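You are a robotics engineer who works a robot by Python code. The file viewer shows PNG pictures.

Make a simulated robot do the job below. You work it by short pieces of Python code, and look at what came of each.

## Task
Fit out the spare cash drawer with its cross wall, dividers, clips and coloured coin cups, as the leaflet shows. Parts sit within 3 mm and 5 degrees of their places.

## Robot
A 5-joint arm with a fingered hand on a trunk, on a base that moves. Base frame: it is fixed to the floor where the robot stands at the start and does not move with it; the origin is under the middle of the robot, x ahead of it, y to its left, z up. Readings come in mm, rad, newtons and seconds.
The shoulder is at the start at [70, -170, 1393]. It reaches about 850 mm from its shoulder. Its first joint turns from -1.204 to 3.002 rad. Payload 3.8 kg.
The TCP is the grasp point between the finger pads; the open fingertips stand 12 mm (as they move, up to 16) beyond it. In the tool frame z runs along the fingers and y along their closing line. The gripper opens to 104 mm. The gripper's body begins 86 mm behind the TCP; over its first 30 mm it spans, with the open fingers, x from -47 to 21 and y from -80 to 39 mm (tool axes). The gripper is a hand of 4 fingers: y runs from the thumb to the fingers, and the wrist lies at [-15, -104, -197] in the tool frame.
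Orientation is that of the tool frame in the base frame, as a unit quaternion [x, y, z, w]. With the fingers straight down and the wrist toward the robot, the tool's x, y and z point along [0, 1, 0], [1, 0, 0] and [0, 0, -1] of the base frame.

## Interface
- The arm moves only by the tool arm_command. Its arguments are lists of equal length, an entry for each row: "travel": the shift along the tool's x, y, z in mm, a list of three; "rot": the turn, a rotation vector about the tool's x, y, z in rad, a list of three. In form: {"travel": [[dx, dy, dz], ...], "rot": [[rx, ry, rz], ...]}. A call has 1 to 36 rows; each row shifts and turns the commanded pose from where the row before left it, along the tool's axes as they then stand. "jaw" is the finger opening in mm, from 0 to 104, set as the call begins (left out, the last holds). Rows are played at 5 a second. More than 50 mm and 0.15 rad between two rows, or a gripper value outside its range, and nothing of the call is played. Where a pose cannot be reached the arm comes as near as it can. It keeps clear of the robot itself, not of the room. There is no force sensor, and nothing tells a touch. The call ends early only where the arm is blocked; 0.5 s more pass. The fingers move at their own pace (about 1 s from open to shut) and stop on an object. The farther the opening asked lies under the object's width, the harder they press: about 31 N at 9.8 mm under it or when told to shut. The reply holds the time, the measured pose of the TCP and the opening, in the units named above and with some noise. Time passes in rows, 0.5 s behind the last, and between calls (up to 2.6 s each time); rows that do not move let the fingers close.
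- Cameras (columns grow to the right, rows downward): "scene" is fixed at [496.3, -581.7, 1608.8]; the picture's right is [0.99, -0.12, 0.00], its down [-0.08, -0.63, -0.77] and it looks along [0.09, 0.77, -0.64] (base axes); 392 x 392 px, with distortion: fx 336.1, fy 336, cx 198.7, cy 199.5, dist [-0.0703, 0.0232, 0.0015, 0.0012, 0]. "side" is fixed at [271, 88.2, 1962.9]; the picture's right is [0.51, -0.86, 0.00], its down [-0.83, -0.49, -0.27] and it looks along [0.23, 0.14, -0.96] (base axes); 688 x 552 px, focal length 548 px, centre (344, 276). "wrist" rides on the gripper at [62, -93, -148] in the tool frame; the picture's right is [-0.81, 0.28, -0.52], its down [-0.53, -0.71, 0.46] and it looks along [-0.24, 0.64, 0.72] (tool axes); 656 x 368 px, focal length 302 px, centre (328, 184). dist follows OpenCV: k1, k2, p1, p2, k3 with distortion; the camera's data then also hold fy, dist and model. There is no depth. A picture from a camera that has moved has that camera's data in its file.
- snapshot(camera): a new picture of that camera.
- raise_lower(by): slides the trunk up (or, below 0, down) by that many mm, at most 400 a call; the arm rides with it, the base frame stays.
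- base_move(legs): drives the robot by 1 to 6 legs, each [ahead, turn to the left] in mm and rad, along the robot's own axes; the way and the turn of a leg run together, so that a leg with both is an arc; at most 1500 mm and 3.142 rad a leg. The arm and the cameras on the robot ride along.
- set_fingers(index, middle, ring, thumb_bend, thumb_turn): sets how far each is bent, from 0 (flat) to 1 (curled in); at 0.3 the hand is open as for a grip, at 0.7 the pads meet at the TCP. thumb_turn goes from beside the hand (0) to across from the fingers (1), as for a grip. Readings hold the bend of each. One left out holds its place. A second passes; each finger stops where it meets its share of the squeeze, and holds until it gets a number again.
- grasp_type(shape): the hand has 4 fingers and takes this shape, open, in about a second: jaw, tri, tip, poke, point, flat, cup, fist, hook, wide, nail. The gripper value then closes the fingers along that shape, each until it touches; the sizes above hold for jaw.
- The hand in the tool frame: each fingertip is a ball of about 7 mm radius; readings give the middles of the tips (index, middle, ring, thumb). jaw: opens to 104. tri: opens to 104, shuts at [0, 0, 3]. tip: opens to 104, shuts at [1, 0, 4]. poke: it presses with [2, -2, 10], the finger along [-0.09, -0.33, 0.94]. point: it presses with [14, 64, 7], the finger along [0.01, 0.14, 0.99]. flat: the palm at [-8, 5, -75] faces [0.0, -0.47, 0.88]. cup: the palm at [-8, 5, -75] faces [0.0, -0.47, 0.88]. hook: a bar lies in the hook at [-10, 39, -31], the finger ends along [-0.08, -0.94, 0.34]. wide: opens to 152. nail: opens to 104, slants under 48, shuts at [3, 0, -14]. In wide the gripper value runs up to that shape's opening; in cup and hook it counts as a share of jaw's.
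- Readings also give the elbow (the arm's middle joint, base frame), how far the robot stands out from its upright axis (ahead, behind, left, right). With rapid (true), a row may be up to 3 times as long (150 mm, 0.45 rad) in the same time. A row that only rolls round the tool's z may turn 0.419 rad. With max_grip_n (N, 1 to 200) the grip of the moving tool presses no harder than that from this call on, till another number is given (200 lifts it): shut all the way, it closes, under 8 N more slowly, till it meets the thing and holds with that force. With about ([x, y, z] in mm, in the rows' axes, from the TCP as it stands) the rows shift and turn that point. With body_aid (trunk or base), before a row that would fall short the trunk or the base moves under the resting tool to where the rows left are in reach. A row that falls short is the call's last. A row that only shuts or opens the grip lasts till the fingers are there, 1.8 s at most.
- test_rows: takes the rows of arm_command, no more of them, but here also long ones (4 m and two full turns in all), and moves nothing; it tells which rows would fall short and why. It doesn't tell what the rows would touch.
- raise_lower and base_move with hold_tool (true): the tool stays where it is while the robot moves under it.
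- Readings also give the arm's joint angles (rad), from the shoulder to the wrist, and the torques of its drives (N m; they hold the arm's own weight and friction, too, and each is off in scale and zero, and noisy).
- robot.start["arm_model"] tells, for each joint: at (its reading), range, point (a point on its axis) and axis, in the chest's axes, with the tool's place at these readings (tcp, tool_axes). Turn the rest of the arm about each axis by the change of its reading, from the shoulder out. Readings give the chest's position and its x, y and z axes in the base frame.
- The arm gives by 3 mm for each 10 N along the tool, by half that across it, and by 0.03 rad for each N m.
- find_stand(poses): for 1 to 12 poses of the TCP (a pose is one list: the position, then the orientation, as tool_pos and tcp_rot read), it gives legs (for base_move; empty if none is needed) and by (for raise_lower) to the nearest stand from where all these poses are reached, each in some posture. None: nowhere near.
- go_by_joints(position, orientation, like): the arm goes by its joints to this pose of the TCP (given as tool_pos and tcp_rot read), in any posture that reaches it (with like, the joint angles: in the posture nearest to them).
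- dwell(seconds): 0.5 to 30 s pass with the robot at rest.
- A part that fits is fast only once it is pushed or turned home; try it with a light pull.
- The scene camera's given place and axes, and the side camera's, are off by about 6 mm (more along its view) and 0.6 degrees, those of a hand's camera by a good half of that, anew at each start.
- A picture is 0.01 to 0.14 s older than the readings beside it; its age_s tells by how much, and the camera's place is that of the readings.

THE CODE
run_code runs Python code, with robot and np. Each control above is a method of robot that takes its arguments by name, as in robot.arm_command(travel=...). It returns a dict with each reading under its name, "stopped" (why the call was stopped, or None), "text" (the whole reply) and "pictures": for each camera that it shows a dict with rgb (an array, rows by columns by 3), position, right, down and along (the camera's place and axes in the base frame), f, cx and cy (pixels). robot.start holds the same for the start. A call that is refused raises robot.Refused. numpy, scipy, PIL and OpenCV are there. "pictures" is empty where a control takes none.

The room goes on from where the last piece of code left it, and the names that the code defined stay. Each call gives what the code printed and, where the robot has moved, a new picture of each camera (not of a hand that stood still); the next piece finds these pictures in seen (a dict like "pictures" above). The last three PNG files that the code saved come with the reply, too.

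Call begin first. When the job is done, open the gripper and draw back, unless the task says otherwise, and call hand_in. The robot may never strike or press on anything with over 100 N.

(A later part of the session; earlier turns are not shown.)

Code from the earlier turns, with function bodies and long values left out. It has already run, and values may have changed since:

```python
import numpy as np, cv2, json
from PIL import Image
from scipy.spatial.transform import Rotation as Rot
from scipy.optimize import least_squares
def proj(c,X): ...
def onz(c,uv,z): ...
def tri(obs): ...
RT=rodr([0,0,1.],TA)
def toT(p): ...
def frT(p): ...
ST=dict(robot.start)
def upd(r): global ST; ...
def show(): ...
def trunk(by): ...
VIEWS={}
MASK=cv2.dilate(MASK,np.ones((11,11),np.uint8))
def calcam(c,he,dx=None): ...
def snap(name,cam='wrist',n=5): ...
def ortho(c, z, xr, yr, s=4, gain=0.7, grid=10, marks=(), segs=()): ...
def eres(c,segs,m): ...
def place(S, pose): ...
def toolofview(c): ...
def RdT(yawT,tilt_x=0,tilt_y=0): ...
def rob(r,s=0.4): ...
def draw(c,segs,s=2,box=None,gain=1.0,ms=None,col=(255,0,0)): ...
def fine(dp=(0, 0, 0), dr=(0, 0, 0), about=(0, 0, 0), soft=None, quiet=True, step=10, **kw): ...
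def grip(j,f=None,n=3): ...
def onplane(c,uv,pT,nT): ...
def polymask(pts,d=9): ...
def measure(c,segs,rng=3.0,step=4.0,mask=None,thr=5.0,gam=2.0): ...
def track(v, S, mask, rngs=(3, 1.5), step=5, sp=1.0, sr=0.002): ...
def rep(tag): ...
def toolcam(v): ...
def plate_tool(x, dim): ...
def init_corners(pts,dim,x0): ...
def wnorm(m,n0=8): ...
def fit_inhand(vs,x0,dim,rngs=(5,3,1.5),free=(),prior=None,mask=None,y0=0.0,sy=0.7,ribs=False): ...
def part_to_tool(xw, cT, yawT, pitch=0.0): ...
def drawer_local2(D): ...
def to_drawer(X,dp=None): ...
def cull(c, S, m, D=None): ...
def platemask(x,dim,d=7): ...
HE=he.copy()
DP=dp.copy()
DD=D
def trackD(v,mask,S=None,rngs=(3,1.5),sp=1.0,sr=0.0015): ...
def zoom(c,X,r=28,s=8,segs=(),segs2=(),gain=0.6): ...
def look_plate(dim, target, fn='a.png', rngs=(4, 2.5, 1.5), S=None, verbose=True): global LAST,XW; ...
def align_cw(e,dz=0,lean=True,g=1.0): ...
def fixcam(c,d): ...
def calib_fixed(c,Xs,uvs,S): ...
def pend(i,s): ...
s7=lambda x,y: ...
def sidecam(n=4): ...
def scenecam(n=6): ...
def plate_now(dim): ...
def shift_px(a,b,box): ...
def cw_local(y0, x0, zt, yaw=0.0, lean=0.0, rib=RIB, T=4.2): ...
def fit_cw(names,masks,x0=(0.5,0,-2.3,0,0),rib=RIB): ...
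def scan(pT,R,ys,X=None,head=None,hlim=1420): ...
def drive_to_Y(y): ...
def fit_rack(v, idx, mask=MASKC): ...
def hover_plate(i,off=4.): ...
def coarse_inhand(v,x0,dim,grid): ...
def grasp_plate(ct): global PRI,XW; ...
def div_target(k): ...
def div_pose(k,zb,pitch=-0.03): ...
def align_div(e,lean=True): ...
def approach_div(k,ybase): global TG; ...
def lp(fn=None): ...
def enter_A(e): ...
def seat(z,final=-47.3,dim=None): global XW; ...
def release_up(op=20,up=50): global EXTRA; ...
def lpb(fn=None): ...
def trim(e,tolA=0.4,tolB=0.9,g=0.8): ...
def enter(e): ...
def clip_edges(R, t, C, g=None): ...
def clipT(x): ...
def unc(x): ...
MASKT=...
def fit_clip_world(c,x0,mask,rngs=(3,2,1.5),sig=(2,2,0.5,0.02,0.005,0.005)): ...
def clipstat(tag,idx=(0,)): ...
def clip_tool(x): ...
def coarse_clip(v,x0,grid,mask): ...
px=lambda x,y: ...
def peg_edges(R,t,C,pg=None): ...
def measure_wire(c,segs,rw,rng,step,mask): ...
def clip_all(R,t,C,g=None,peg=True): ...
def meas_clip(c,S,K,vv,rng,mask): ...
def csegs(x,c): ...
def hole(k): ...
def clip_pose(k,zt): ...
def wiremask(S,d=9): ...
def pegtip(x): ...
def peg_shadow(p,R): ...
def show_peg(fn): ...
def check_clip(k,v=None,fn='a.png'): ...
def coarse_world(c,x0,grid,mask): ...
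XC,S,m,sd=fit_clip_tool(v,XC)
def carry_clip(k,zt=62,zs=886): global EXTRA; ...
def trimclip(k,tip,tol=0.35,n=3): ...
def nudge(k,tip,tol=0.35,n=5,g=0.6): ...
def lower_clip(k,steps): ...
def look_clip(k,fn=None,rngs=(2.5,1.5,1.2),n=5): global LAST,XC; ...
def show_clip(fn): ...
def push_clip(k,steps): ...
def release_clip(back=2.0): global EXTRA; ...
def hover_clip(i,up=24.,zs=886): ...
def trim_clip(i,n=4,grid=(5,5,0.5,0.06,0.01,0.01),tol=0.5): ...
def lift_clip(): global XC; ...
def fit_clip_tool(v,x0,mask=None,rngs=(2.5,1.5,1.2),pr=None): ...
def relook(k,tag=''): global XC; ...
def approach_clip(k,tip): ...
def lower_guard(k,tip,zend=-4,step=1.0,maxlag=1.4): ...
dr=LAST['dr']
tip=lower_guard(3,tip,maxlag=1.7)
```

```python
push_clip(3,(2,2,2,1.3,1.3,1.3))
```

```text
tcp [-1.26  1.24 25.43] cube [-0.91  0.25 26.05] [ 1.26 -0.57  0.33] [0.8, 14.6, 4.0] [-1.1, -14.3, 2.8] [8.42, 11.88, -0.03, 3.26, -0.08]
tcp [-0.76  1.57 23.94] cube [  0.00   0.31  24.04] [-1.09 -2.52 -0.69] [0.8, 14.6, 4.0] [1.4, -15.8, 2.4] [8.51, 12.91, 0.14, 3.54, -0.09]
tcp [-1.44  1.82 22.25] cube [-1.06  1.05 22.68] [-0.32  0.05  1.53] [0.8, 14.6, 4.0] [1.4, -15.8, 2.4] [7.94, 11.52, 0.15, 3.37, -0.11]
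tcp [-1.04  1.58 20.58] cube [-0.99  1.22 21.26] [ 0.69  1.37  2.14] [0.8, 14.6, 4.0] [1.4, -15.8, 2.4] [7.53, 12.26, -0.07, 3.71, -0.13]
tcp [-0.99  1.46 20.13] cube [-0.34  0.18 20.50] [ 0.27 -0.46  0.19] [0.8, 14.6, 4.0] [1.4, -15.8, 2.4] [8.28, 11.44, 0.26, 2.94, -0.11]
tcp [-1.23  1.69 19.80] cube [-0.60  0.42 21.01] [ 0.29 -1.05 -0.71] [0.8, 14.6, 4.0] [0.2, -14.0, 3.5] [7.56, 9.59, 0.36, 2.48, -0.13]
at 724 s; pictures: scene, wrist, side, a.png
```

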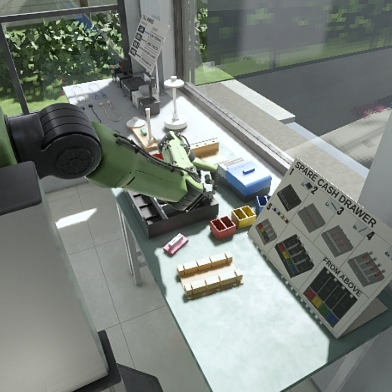

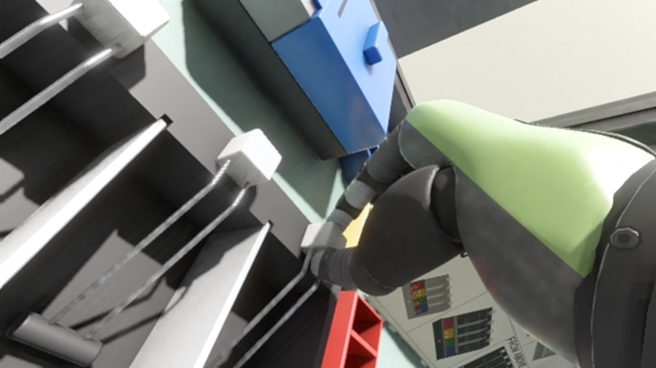

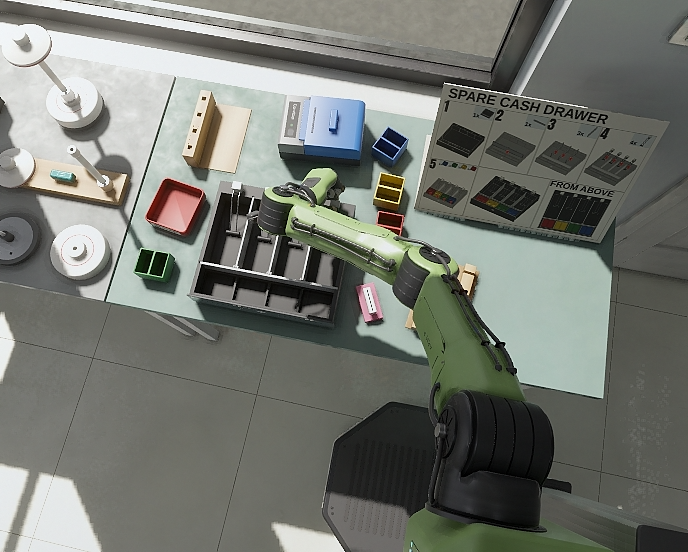

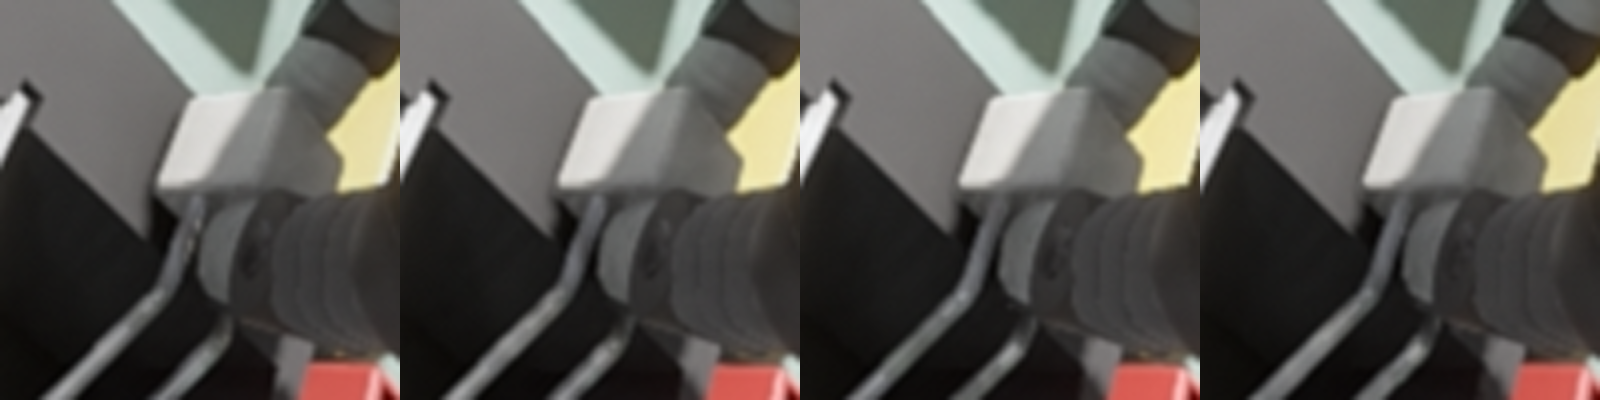

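```python
release_clip(2.0); v=snap('chk3',n=4); check_clip(2,v,None); check_clip(3,v,'b.png')
trunk(60); v=snap('k4',n=5); show(); print(ST['trunk travel left (down, up)'])
```

```text
opening 25.4 [[-0.4, 21.2, 4.1], [-9.4, -3.3, -48.0], [-24.2, -6.9, -55.3], [0.1, -22.0, 2.8]]
clip 2 rel hole [-0.62  0.62 20.92] ang [-0.09  0.11  1.08] d [-0.94  0.92  0.96]
clip 3 rel hole [ 0.24 -0.19 19.61] ang [ 0.63 -0.40  1.29] d [-0.94  0.89  0.94]
tcpT [ 730.13   92.67  970.40] yawT -1.21 zaxis [   5 -447 -895] open 25.4 chestT [ 132.58 -245.34 1423.80] headT 90.15 q [0.187, 0.773, 1.227, -1.745, 1.155]
[-878.0, 62.0]
at 731 s; pictures: scene, wrist, side, b.png
```

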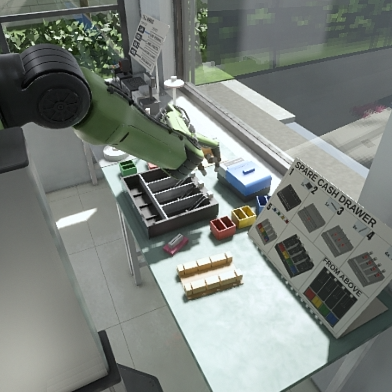

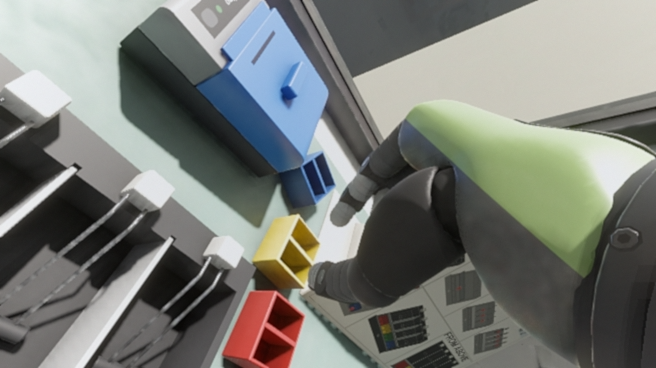

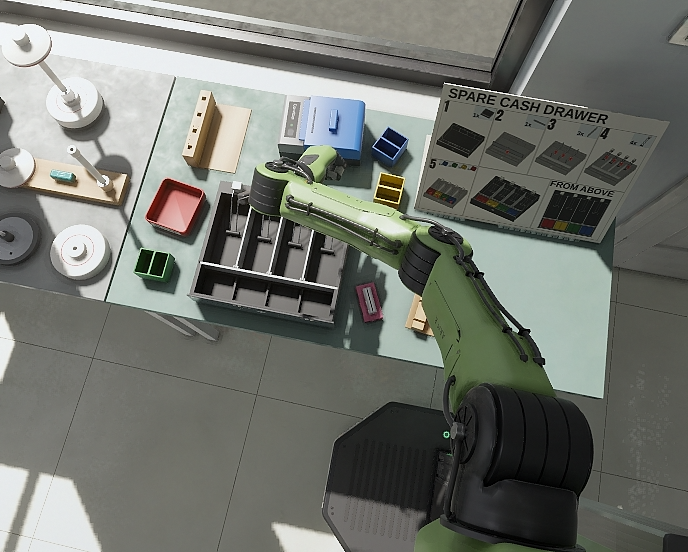

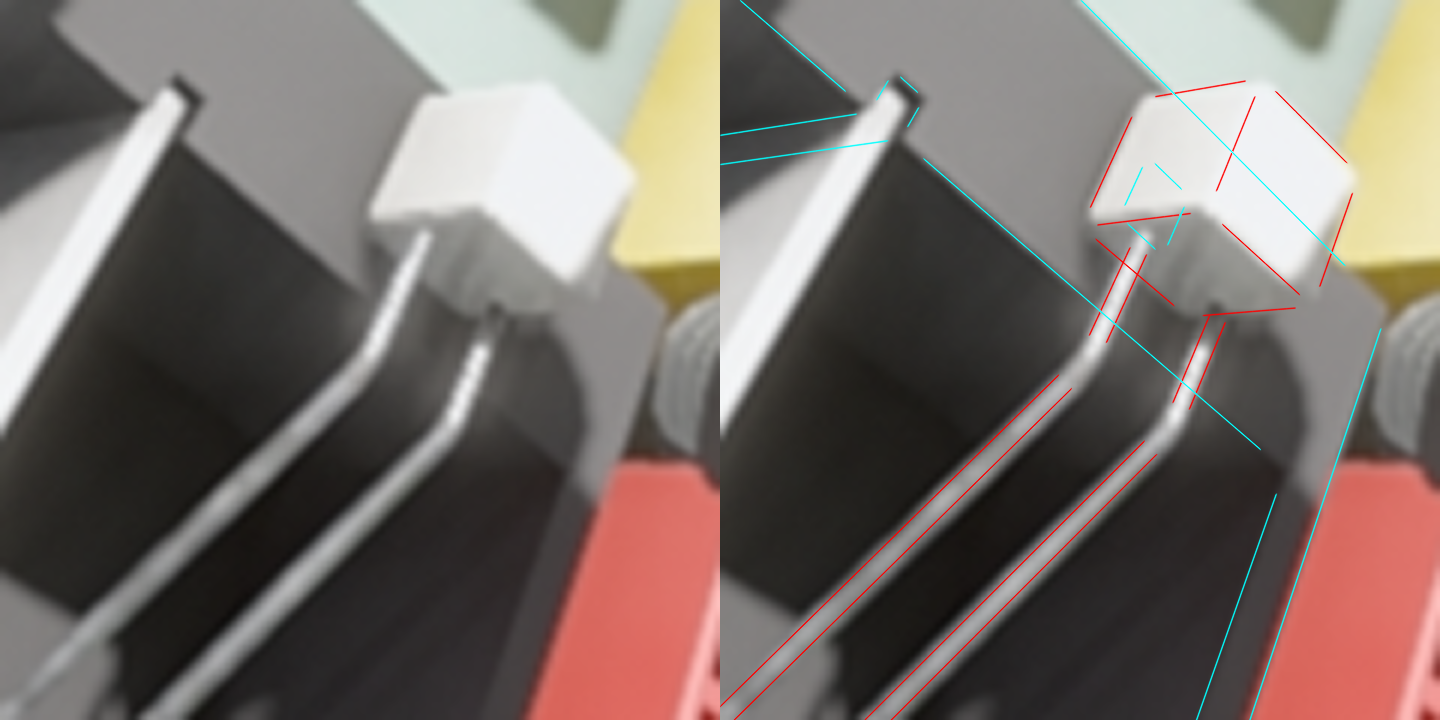

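```python
names=['k4','k3','c1','c3','r1','r3','g0','g1']
ims=[ortho(calcam(VIEWS[n],HE),840,(660,960),(-90,60),s=2.4,gain=0.8,grid=20) for n in names]
Image.fromarray(np.vstack([np.hstack(ims[:4]),np.hstack(ims[4:])])).save('a.png')
for n in names: print(n,toT(calcam(VIEWS[n],HE)['position']))
print(DD)
```

```text
k4 [  637.35   215.48  1068.06]
k3 [  639.75   212.47  1057.52]
c1 [ 807.34 -111.82 1049.30]
c3 [ 735.67  -95.56 1064.25]
r1 [ 507.84 -107.85 1120.68]
r3 [ 501.42 -202.50 1028.51]
g0 [ 562.30 -124.55 1026.87]
g1 [ 561.34 -124.56  986.37]
{'wi': np.float64(142.33849406022478), 'wo': np.float64(150.66569051122204), 'xb': np.float64(-14.236754966371771), 'xo': np.float64(12.785031146986602), 'pitch': np.float64(71.46169926059179), 'hs': np.float64(8.136044652533727), 'sw': np.float64(4.550921298311762), 'xs': np.float64(-9.198268655099861), 'xc': np.float64(-176.35189728497554), 'cw': np.float64(5.637443444359877), 'yc': np.float64(148.32779630839985), 'xf': np.float64(-242.7587611016127), 'zg': np.float64(-36.1625759789307), 'zf': np.float64(-47.464474881641536), 'xg0': np.float64(-181.5941763417616), 'xg1': np.float64(-179.31480567379893), 'wg': np.float64(4.076883960088295), 'pg': np.float64(71.46988956598106), 'xgf': np.float64(-240.98808568712963), 'yg': np.float64(140.8967594476548)}
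at 731 s; pictures: a.png
```

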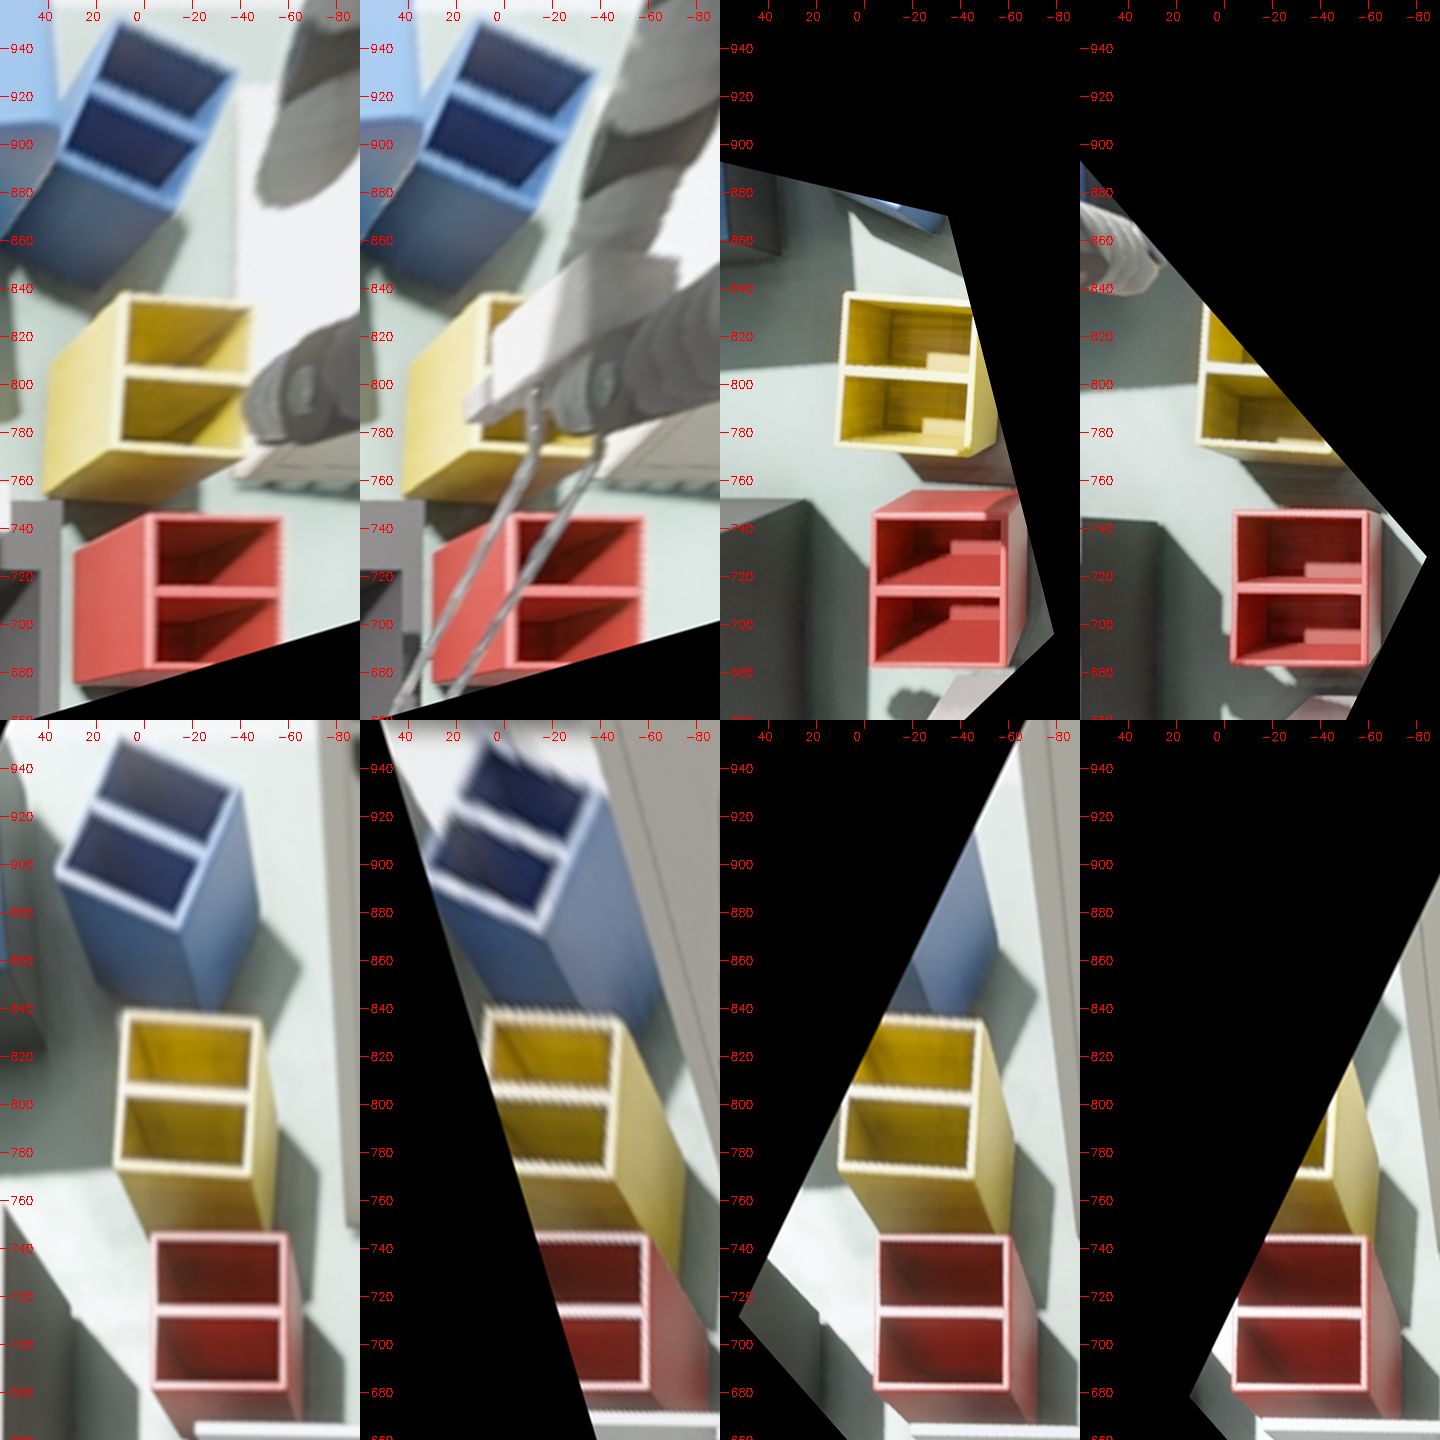

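```python
CG=dict(L=64.,W=56.,H=39.,t=2.2,tp=3.5)
def cup_edges(R,t,C,g=None):
    # cup frame: origin rim centre, x along the long side, z up. partition lies along y.
    g=g or CG; L,W,H,w,tp=g['L']/2,g['W']/2,g['H'],g['t'],g['tp']/2; Cl=R.T@(C-t); S=[];K=[];V=[]
    def add(a,b,k,v): S.append([a,b]); K.append(k); V.append(bool(v))
    def face(n,pt): d=Cl-np.array(pt,float); return np.dot(n,d)/np.linalg.norm(d)
    up=face([0,0,1],[0,0,0])>0.1; e=3
    for s in (1,-1):
        add((-L+e,s*W,0),(L-e,s*W,0),'top',True); add((s*L,-W+e,0),(s*L,W-e,0),'top',True)
        add((-L+e,s*W,-H),(L-e,s*W,-H),'bot',face([0,s,0],[0,s*W,-H])>0.08); add((s*L,-W+e,-H),(s*L,W-e,-H),'bot',face([s,0,0],[s*L,0,-H])>0.08)
        add((s*(L-w),-W+w+e,0),(s*(L-w),W-w-e,0),'in',up); add((s*tp,-W+w+e,0),(s*tp,W-w-e,0),'part',up)
        for s2 in (1,-1):
            add((s2*(tp+e),s*(W-w),0),(s2*(L-w-e),s*(W-w),0),'in',up)
            f1=face([s2,0,0],[s2*L,s*W,-H/2]); f2=face([0,s,0],[s2*L,s*W,-H/2])
            add((s2*L,s*W,-e),(s2*L,s*W,-H+e),'vert',max(f1,f2)>0.08)
    return np.array(S,float)@R.T+t,np.array(K),np.array(V)
def cupT(x): return RT@Rot.from_euler('ZYX',x[3:6]).as_matrix(),frT(x[:3])
def cup_hull(c,R,t,d=3,g=None):
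    g=g or CG; P=np.array([[a*g['L']/2,b*g['W']/2,z] for a in (1,-1) for b in (1,-1) for z in (0,-g['H'])])@R.T+t
    if ((P-c['position'])@c['along']).min()<20: return np.zeros((368,656),np.uint8)
    return polymask(cv2.convexHull(np.clip(proj(c,P),-3000,3000).astype(np.int32))[:,0],d)
CUP={'red':np.array([714,-30.5,838.7,np.radians(-0.5),0,0]),'yellow':np.array([803.5,-17.5,838.7,np.radians(-3.5),0,0]),'blue':np.array([912,-0.5,838.7,np.radians(-25),0,0])}
vm={'k4':MASKT,'chk3':MASKT,'c1':MASK,'c3':MASK,'r1':MASK,'r3':MASK,'g0':MASK,'g1':MASK}
def occl(c,n):
    m=np.zeros((368,656),np.uint8); d0=np.linalg.norm(c['position']-frT(CUP[n][:3]))
    for o in CUP:
        if o!=n and np.linalg.norm(c['position']-frT(CUP[o][:3]))<d0: m|=cup_hull(c,*cupT(CUP[o]),5)
    P=place(np.array([[x,y,z] for x in (-250,DD['xo']) for y in (-DD['wo'],DD['wo']) for z in (0,-50)]),DP)
    return m
def fit_cups(vm,cups,rngs=(3,2,1.3),free=True):
    keys=list(CG); vn=list(vm); z=np.r_[[CG[k] for k in keys],CUP[cups[0]][2],np.concatenate([CUP[n][[0,1,3]] for n in cups]),np.zeros(6*len(vn))]; z0=z.copy(); nk=len(keys); o=nk+1+3*len(cups)
    tp={n:dict(rgb=VIEWS[n]['rgb'],tp=toolofview(VIEWS[n])) for n in vn}
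    def unpack(z):
        g=dict(zip(keys,z[:nk])); X={n:np.r_[z[nk+1+3*i:nk+3+3*i],z[nk],z[nk+3+3*i],0,0] for i,n in enumerate(cups)}
        return g,X,{n:calcam(tp[n],HE,z[o+6*j:o+6+6*j]) for j,n in enumerate(vn)}
    for rng in rngs:
        g,X,cs=unpack(z); M={}
        for vn_,c in cs.items():
            for n in cups:
                S,K,V=cup_edges(*cupT(X[n]),c['position'],g); m=wnorm(measure(c,S[V],rng,3,vm[vn_]|occl(c,n)),5)
                if len(m)>10: M[vn_,n]=(V,m)
        def f(z):
            g,X,cs=unpack(z); r=[rob(eres(cs[a],cup_edges(*cupT(X[n]),cs[a]['position'],g)[0][V],m),0.3*rng)*m[:,7] for (a,n),(V,m) in M.items()]
            d=z[o:].reshape(-1,6); return np.r_[np.concatenate(r),(d[:,:3]/0.8).ravel(),(d[:,3:]/0.002).ravel(),(z[:nk+1]-z0[:nk+1])/(5 if free else 0.02)]
        s=least_squares(f,z,x_scale=np.r_[np.ones(nk+1),[1,1,.02]*len(cups),[1,1,1,.003,.003,.003]*len(vn)],max_nfev=12); z=s.x
    g,X,cs=unpack(z); return g,X,cs,np.sqrt(np.diag(np.linalg.pinv(s.jac.T@s.jac)))[:o]
g,X,cs,sd=fit_cups(vm,['red','yellow','blue']); print(g,sd); 
for n in X: print(n,X[n][:3],np.degrees(X[n][3]))
ims=[]
for a in ('k4','c1','r1','g0'):
    c=cs[a]; segs=np.concatenate([(lambda S,K,V:S[V])(*cup_edges(*cupT(X[n]),c['position'],g)) for n in X]); uv=proj(c,frT(np.array([770,-20,825.])))[0]
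    u0=int(np.clip(uv[0]-90,0,476)); v0=int(np.clip(uv[1]-90,0,188)); ims.append(draw(c,segs,4,(u0,v0,u0+180,v0+180),col=(0,255,0)))
Image.fromarray(np.vstack([np.hstack(ims[:2]),np.hstack(ims[2:])])).save('a.png')
```

```text
{'L': np.float64(65.00852638750813), 'W': np.float64(57.13164834685061), 'H': np.float64(39.14368964312087), 't': np.float64(2.6459111766643635), 'tp': np.float64(4.2060950419303955)} [ 0.14  0.12  0.22  0.04  0.10  0.45  0.34  0.31  0.00  0.43  0.32  0.00  0.62  0.37  0.00]
red [714.00 -31.38 839.72] -0.40951053545341276
yellow [804.44 -18.33 839.72] -3.804616948552598
blue [913.01  -2.24 839.72] -22.462486848039806
at 731 s; pictures: a.png
```

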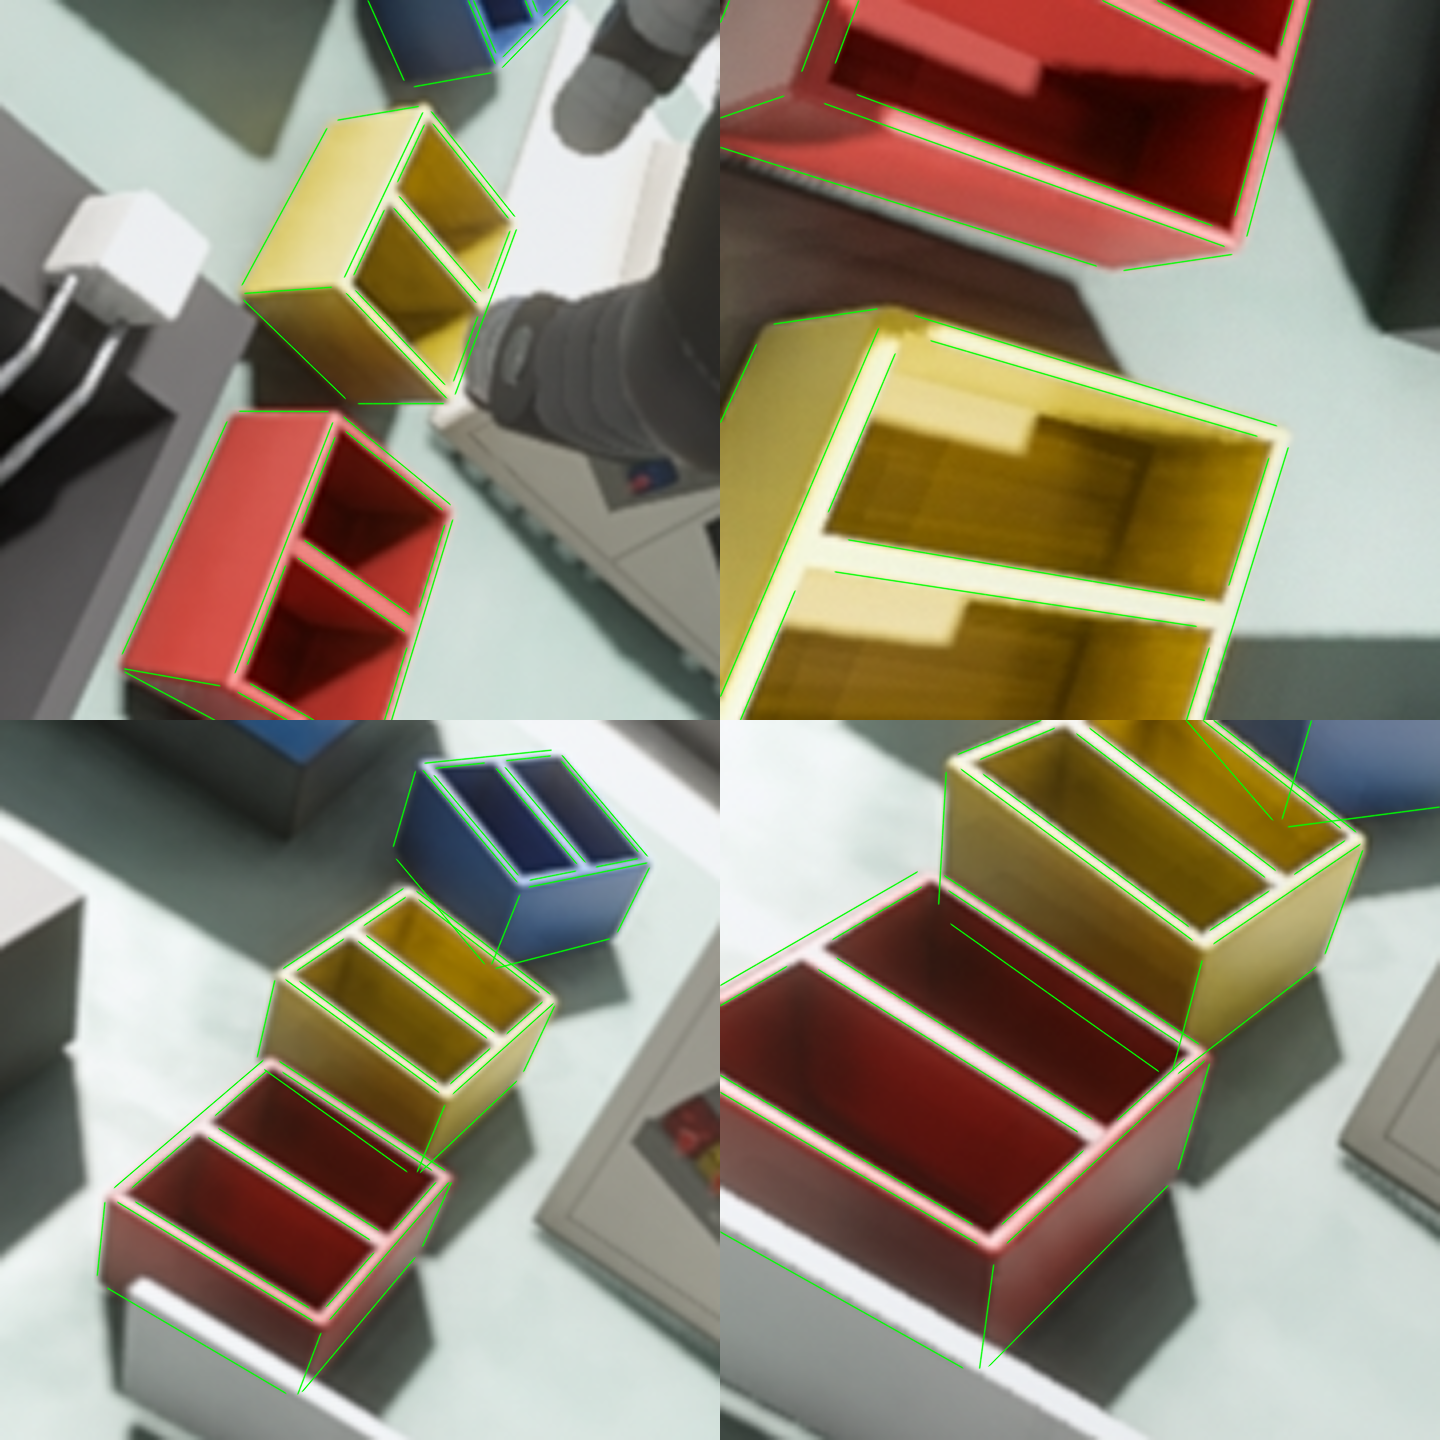

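```python
CG.update({k:float(v) for k,v in g.items()}); CG['H']=39.4; CUP.update(X)
sc_s=sidecam(); sc_c=scenecam()
Image.fromarray(np.hstack([draw(sc_s,[],4,(370,70,500,240)),draw(sc_c,[],5,(200,124,330,260))])).save('b.png')
names=['c6','d0','x1','t0','y1']
ims=[ortho(calcam(VIEWS[n],HE),839.7,(480,600),(400,520),s=3,gain=0.8,grid=20) for n in names]+[ortho(sc_s,839.7,(480,600),(400,520),s=3,gain=0.8,grid=20)]
Image.fromarray(np.vstack([np.hstack(ims[:3]),np.hstack(ims[3:])])).save('a.png')
upd(robot.grasp_type(shape='tri')); print(ST['fingertips'],ST['opening'])
grip(14,None,n=6); v=snap('tri14',n=3); Image.fromarray(draw(v,[],2)).save('c.png')
```

```text
[[7.2, 54.4, 4.5], [-9.1, 54.3, 3.6], [-24.2, -6.9, -55.3], [-0.6, -57.9, 2.0]] 94.3
opening 13.2 [[8.5, 14.1, 4.4], [-8.0, 14.1, 4.0], [-24.2, -6.9, -55.3], [0.3, -15.1, 3.3]]
at 735 s; pictures: scene, wrist, side, b.png, a.png, c.png
```

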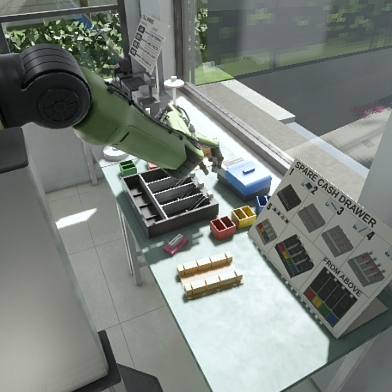

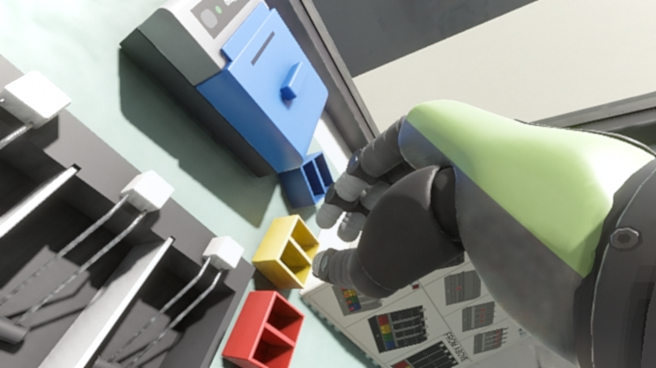

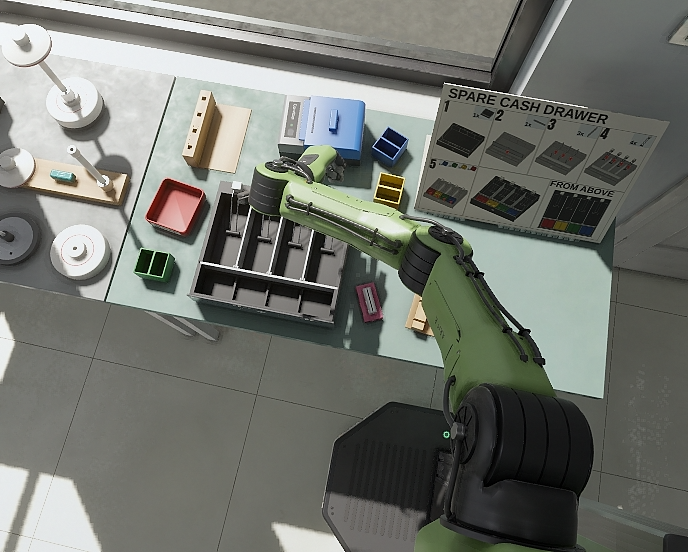

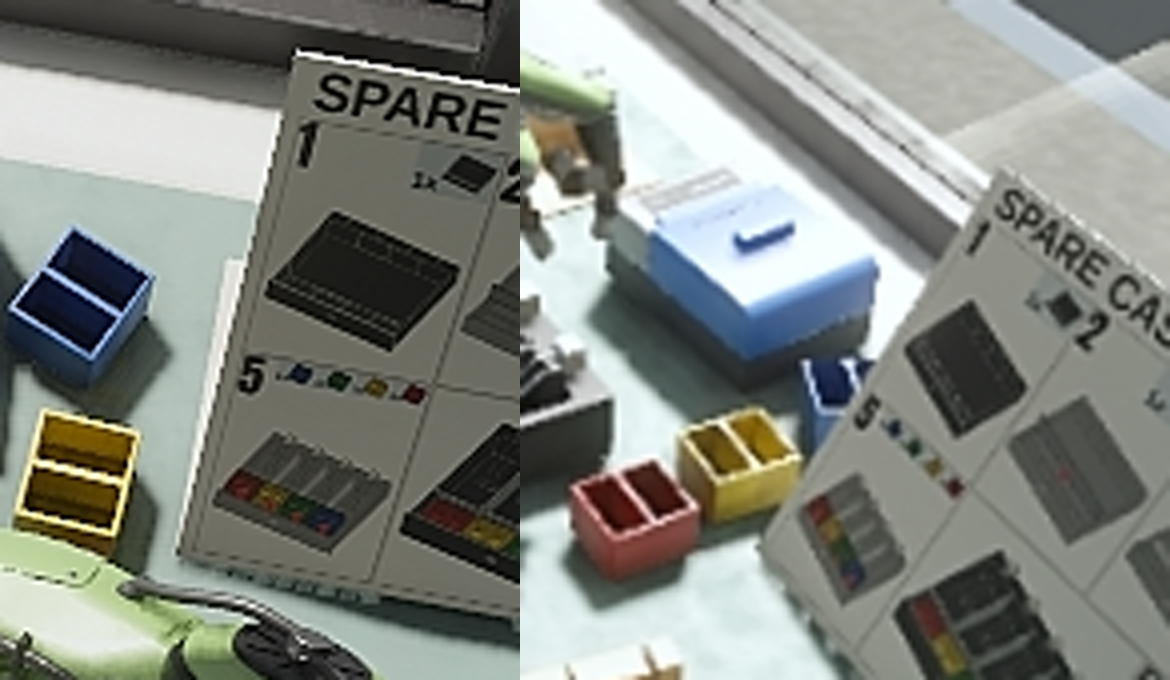

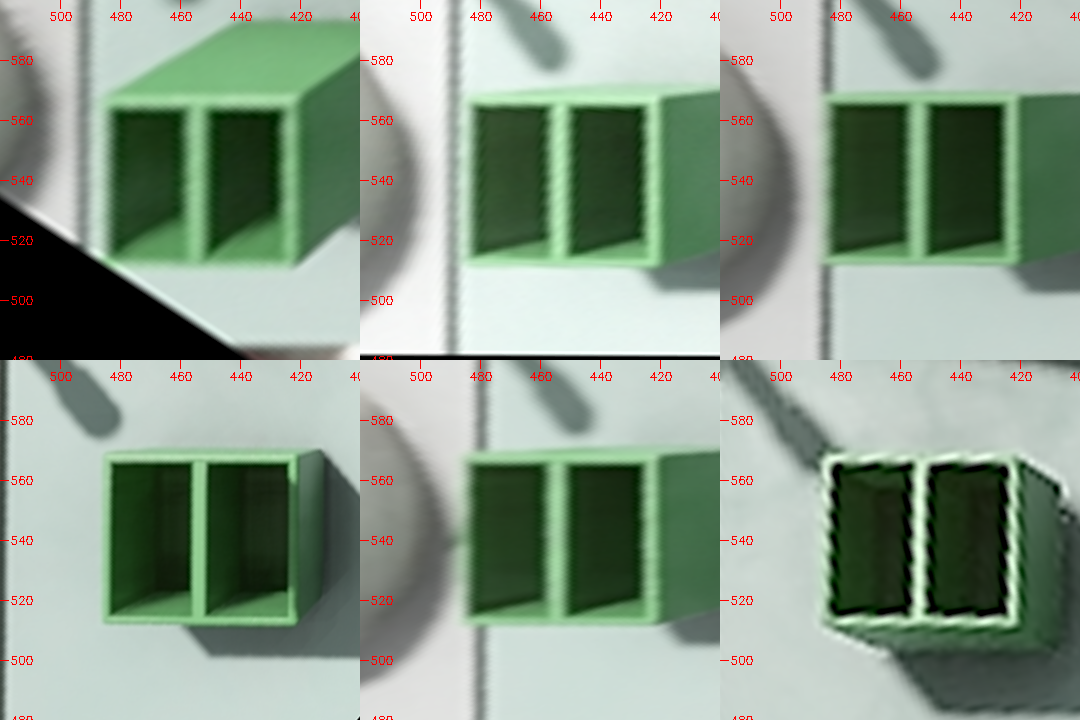

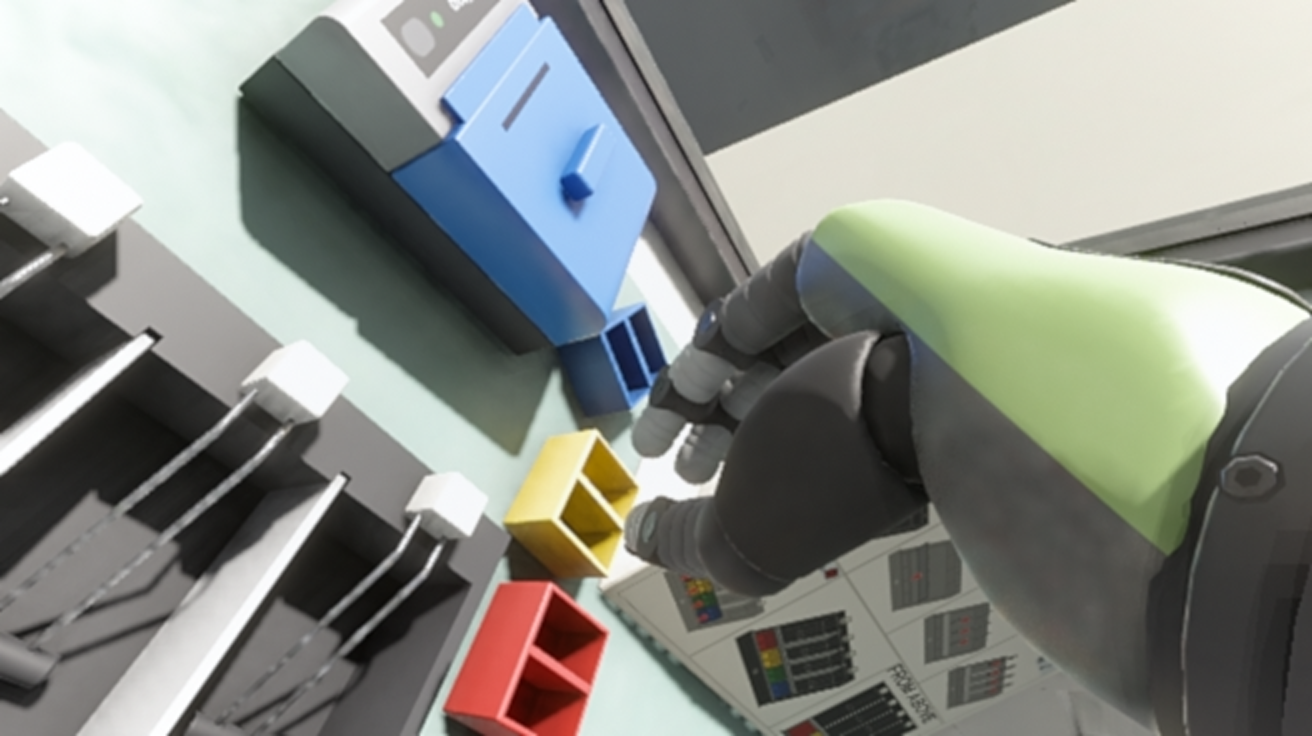

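```python
for a,b in (((415,208.8),(247.4,233.4)),((444.5,83),(296,158))):
    Xp,e=tri([(sc_s,a),(sc_c,b)]); print(toT(Xp),e)
print('base strip',toT(onz(sc_s,(370+226/4,70+260/4),803)))
for uv in ((200+(755-520)/5,124+318/5),(200+(872-520)/5,124+265/5)): print('blue box top',toT(onz(sc_c,uv,885)))
CUP['green']=np.array([540.5,453,839.7,np.radians(90),0,0])
g2,X2,cs,sd=fit_cups({'c6':MASK,'d0':MASK,'x1':MASK,'t0':MASK,'y1':MASK},['green'],free=False); print(X2); CUP.update(X2)
def cell(k): return np.array([(DD['xg0']+DD['xgf'])/2,(1.5-k)*DD['pg'],DD['zf']])
for tilt in (0,-15):
    print('TILT',tilt)
    for n,ys in (('red',(-420,-380,-340,-300)),('yellow',(-380,-340,-300,-260)),('blue',(-340,-300,-260,-220,-180)),('green',(-30,0,30,60))):
        print(n); x=CUP[n]; scan(x[:3]+[0,0,-4],RdT(np.degrees(x[3]),0,tilt),ys)
    print('cell0'); pT=toT(place(cell(0)+[0,0,35],DP)); scan(pT,RdT(89.6,0,tilt),pT[1]-np.array([480,450,420,390,360]))
```

```text
[779.39 -83.10 809.91] [array([ 0.00, -0.10]), array([-0.00,  0.00])]
[ 929.78  -82.75 1063.95] [array([-0.40,  0.80]), array([ 0.50, -0.30])]
base strip [971.99 -82.02 803.00]
blue box top [ 857.53   49.57  885.00]
blue box top [ 971.17   64.57  885.00]
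{'green': array([ 539.91,  453.84,  839.70,    1.57,    0.00,    0.00])}
TILT 0
red
  Y -420 h 1407 [0.12, 0.65, 1.03, -1.13, 1.51] m 0.88 [-1.70 -0.90  1.90]
  Y -380 h 1438 [0.02, 0.65, 1.02, -1.04, 1.57] m 0.97 [-1.30 -1.00  1.90]
  Y -340 h 1461 [-0.08, 0.65, 1.03, -0.97, 1.63] m 0.99 [-0.90 -1.10  1.90]
  Y -300 h 1476 [-0.18, 0.65, 1.04, -0.91, 1.69] m 0.97 [-0.60 -1.20  1.80]
yellow
  Y -380 h 1422 [0.43, 0.7, 0.34, -0.72, 1.36] m 0.31 [-5.00  4.00  5.60]
blue
green
  Y -30 h 1191 [-0.93, 2.11, 1.83, -0.26, 2.12] m 0.22 [-2.60 -0.60  4.10]
  Y 0 h 1209 [-0.93, 2.0, 1.89, -0.32, 2.01] m 0.22 [-3.30 -1.20  5.40]
  Y 30 h 1228 [-0.93, 1.88, 1.93, -0.37, 1.89] m 0.23 [-4.70 -2.30  7.60]
  Y 60 h 1247 [-0.93, 1.75, 1.97, -0.4, 1.75] m 0.23 [-8.60 -4.60 13.40]
cell0
  Y -172.92862312540512 h 1200 [-0.93, 2.14, 1.89, -0.33, 2.15] m 0.22 [-2.20 -0.80  3.90]
  Y -142.92862312540512 h 1217 [-0.93, 2.03, 1.95, -0.39, 2.04] m 0.22 [-2.90 -1.50  5.10]
  Y -112.92862312540512 h 1234 [-0.93, 1.9, 2.0, -0.44, 1.91] m 0.22 [-4.20 -2.60  7.20]
  Y -82.92862312540512 h 1252 [-0.93, 1.76, 2.04, -0.47, 1.77] m 0.23 [-7.70 -5.30 12.50]
TILT -15
red
  Y -420 h 1319 [0.23, 0.71, 1.17, -1.57, 1.27] m 0.44 [-2.90 -0.60  1.70]
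  Y -380 h 1377 [0.12, 0.68, 1.11, -1.42, 1.34] m 0.58 [-2.30 -0.70  2.00]
  Y -340 h 1417 [0.03, 0.66, 1.07, -1.31, 1.4] m 0.70 [-1.90 -0.80  2.10]
  Y -300 h 1448 [-0.06, 0.65, 1.04, -1.21, 1.46] m 0.80 [-1.50 -0.80  2.20]
yellow
  Y -380 h 1341 [0.41, 0.77, 0.67, -1.23, 1.18] m 0.64 [-4.00  1.80  2.60]
  Y -340 h 1392 [0.35, 0.74, 0.55, -1.07, 1.23] m 0.52 [-3.80  2.20  3.50]
  Y -300 h 1429 [0.3, 0.72, 0.45, -0.93, 1.27] m 0.41 [-3.80  2.90  4.70]
  Y -260 h 1457 [0.26, 0.71, 0.35, -0.8, 1.3] m 0.31 [-4.20  4.60  6.70]
blue
  Y -300 h 1070 [0.82, 1.14, 0.64, -1.66, 0.94] m 0.35 [-9.60 10.90 -1.30]
  Y -300 h 1142 [0.77, 1.07, 0.49, -1.49, 1.01] m 0.46 [-10.80  13.60   1.50]
green
  Y -30 h 1223 [-1.12, 2.33, 1.89, -0.61, 2.2] m 0.03 [ 0.10  0.40  2.20]
  Y 0 h 1222 [-1.07, 2.22, 1.98, -0.68, 2.08] m 0.08 [-0.00  0.00  2.80]
  Y 30 h 1223 [-1.03, 2.08, 2.06, -0.74, 1.94] m 0.12 [-0.40 -0.70  3.70]
  Y 60 h 1228 [-0.99, 1.92, 2.13, -0.78, 1.77] m 0.16 [-1.30 -2.00  5.40]
cell0
  Y -142.92862312540512 h 1233 [-1.1, 2.28, 2.03, -0.74, 2.15] m 0.05 [ 0.30  0.20  2.50]
  Y -112.92862312540512 h 1231 [-1.05, 2.14, 2.12, -0.8, 2.01] m 0.10 [ 0.10 -0.50  3.30]
  Y -82.92862312540512 h 1232 [-1.0, 1.97, 2.19, -0.85, 1.83] m 0.15 [-0.60 -1.80  4.70]
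  Y -52.928623125405124 h 1240 [-0.95, 1.76, 2.24, -0.89, 1.61] m 0.20 [-3.60 -5.70  9.40]
at 735 s; pictures: none, as the robot has not moved
```

```python
print(ST['stands out'])
x=CUP['blue']
for tilt in (-15,-20,-25,-30):
    print('TILT',tilt); scan(x[:3]+[0,0,-4],RdT(np.degrees(x[3]),0,tilt),(-320,-290,-260,-230,-200,-170,-140))
for tilt in (-10,-15,-20):
    print('X 190 TILT',tilt); scan(x[:3]+[0,0,-4],RdT(np.degrees(x[3]),0,tilt),(-320,-290,-260,-230,-200,-170,-140),X=190)
pT=toT(place(cell(3)+[0,0,35],DP))
for tilt in (-8,-20,-25):
    print('cell3',tilt); scan(pT,RdT(89.6,0,tilt),pT[1]-np.array([450,420,390,360,330]))
```

```text
[488.0, 272.0, 309.0, 653.0]
TILT -15
  Y -290 h 1025 [0.85, 1.19, 0.73, -1.76, 0.88] m 0.25 [-9.70 10.80 -2.90]
  Y -290 h 1183 [0.75, 1.04, 0.38, -1.37, 1.05] m 0.35 [-13.80  19.30   4.60]
TILT -20
  Y -260 h 1012 [0.82, 1.23, 0.74, -1.81, 0.8] m 0.20 [-10.50  12.20  -3.50]
  Y -260 h 1185 [0.71, 1.06, 0.37, -1.4, 1.0] m 0.34 [-14.90  22.10   5.60]
TILT -25
  Y -230 h 1185 [0.67, 1.08, 0.36, -1.43, 0.94] m 0.32 [-15.80  25.10   6.70]
TILT -30
  Y -200 h 1183 [0.63, 1.1, 0.35, -1.45, 0.89] m 0.31 [-16.80  28.60   7.90]
X 190 TILT -10
  Y -320 h 1317 [0.61, 0.85, 0.31, -1.15, 1.32] m 0.27 [-14.00  15.60  10.10]
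X 190 TILT -15
  Y -320 h 1277 [0.61, 0.89, 0.43, -1.34, 1.24] m 0.39 [-9.00  9.40  4.90]
  Y -290 h 1319 [0.58, 0.87, 0.29, -1.18, 1.27] m 0.26 [-16.20  19.00  12.20]
X 190 TILT -20
  Y -320 h 1038 [0.75, 1.11, 0.92, -1.97, 0.94] m 0.04 [-7.70  5.50 -2.00]
  Y -320 h 1212 [0.62, 0.94, 0.59, -1.57, 1.13] m 0.43 [-7.40  6.70  2.10]
  Y -290 h 1281 [0.58, 0.9, 0.41, -1.36, 1.19] m 0.37 [-9.80 11.10  5.90]
cell3 -8
  Y -357.3328539918307 h 1221 [-1.0, 2.15, 2.01, -0.58, 2.08] m 0.15 [-1.00 -0.70  3.70]
  Y -327.3328539918307 h 1230 [-0.98, 2.02, 2.08, -0.64, 1.94] m 0.17 [-1.50 -1.60  4.90]
  Y -297.3328539918307 h 1241 [-0.96, 1.86, 2.13, -0.68, 1.79] m 0.20 [-3.10 -3.50  7.40]
  Y -267.3328539918307 h 1257 [-0.94, 1.68, 2.16, -0.71, 1.61] m 0.21 [-10.10 -10.30  18.80]
  Y -237.3328539918307 h 1280 [-0.9, 1.45, 2.16, -0.71, 1.37] m 0.25 [ 13.00   9.70 -15.20]
cell3 -20
  Y -357.3328539918307 h 1477 [-0.02, 0.36, 1.22, -0.56, 0.02] m 0.76 [ 0.20 -1.60  0.50]
  Y -327.3328539918307 h 1464 [-0.14, 0.4, 1.38, -0.61, 0.08] m 0.80 [ 0.30 -1.60  0.60]
  Y -327.3328539918307 h 1239 [-1.15, 2.27, 2.12, -0.93, 2.1] m 0.01 [ 1.00  0.60  2.10]
  Y -297.3328539918307 h 1442 [-0.26, 0.45, 1.55, -0.67, 0.15] m 0.86 [ 0.50 -1.50  0.60]
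  Y -297.3328539918307 h 1228 [-1.07, 2.1, 2.23, -0.98, 1.91] m 0.09 [ 0.80 -0.40  3.10]
  Y -267.3328539918307 h 1409 [-0.39, 0.54, 1.75, -0.75, 0.26] m 0.76 [ 0.80 -1.40  0.60]
  Y -267.3328539918307 h 1225 [-0.98, 1.86, 2.3, -1.03, 1.67] m 0.17 [-0.40 -2.80  5.40]
  Y -237.3328539918307 h 1355 [-0.56, 0.72, 1.99, -0.86, 0.46] m 0.52 [ 1.60 -1.10  0.60]
cell3 -25
  Y -357.3328539918307 h 1346 [-0.13, 0.49, 1.76, -1.01, 0.09] m 0.75 [ 0.10 -2.00  1.10]
  Y -327.3328539918307 h 1340 [-0.23, 0.54, 1.86, -1.02, 0.16] m 0.65 [ 0.30 -2.00  1.20]
  Y -297.3328539918307 h 1328 [-0.34, 0.62, 1.97, -1.04, 0.25] m 0.54 [ 0.70 -1.90  1.20]
  Y -267.3328539918307 h 1307 [-0.46, 0.73, 2.1, -1.07, 0.39] m 0.41 [ 1.20 -1.60  1.30]
  Y -267.3328539918307 h 1216 [-1.05, 2.0, 2.34, -1.16, 1.76] m 0.10 [ 1.40 -0.50  3.20]
  Y -237.3328539918307 h 1268 [-0.63, 0.97, 2.27, -1.13, 0.66] m 0.24 [ 2.40 -0.60  1.20]
at 735 s; pictures: none, as the robot has not moved
```

```python
x=CUP['blue']
for head in (105,75,60,45):
    for tilt in (-8,-15):
        print('HEAD',head,'TILT',tilt); scan(x[:3]+[0,0,-4],RdT(np.degrees(x[3]),0,tilt),(-400,-360,-320,-280,-240,-200,-160),X=131,head=head)
print(robot.start['stands out'])
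```

```text
HEAD 105 TILT -8
HEAD 105 TILT -15
HEAD 75 TILT -8
  Y -240 h 1048 [0.82, 0.96, 1.01, -1.8, 0.94] m 0.21 [-5.70  2.30 -1.30]
  Y -240 h 1213 [0.64, 0.84, 0.76, -1.43, 1.12] m 0.58 [-5.10  2.40  1.10]
  Y -200 h 1300 [0.58, 0.81, 0.52, -1.16, 1.18] m 0.49 [-5.60  3.90  3.00]
  Y -160 h 1344 [0.57, 0.8, 0.34, -0.96, 1.19] m 0.30 [-9.20  9.00  7.20]
HEAD 75 TILT -15
  Y -200 h 1051 [0.77, 1.01, 1.01, -1.84, 0.86] m 0.16 [-6.20  2.90 -1.30]
  Y -200 h 1207 [0.61, 0.88, 0.76, -1.5, 1.04] m 0.50 [-5.50  2.90  1.20]
  Y -160 h 1293 [0.55, 0.84, 0.53, -1.23, 1.1] m 0.50 [-6.00  4.70  3.30]
HEAD 60 TILT -8
HEAD 60 TILT -15
HEAD 45 TILT -8
HEAD 45 TILT -15
[463.0, 272.0, 309.0, 561.0]
at 735 s; pictures: none, as the robot has not moved
```

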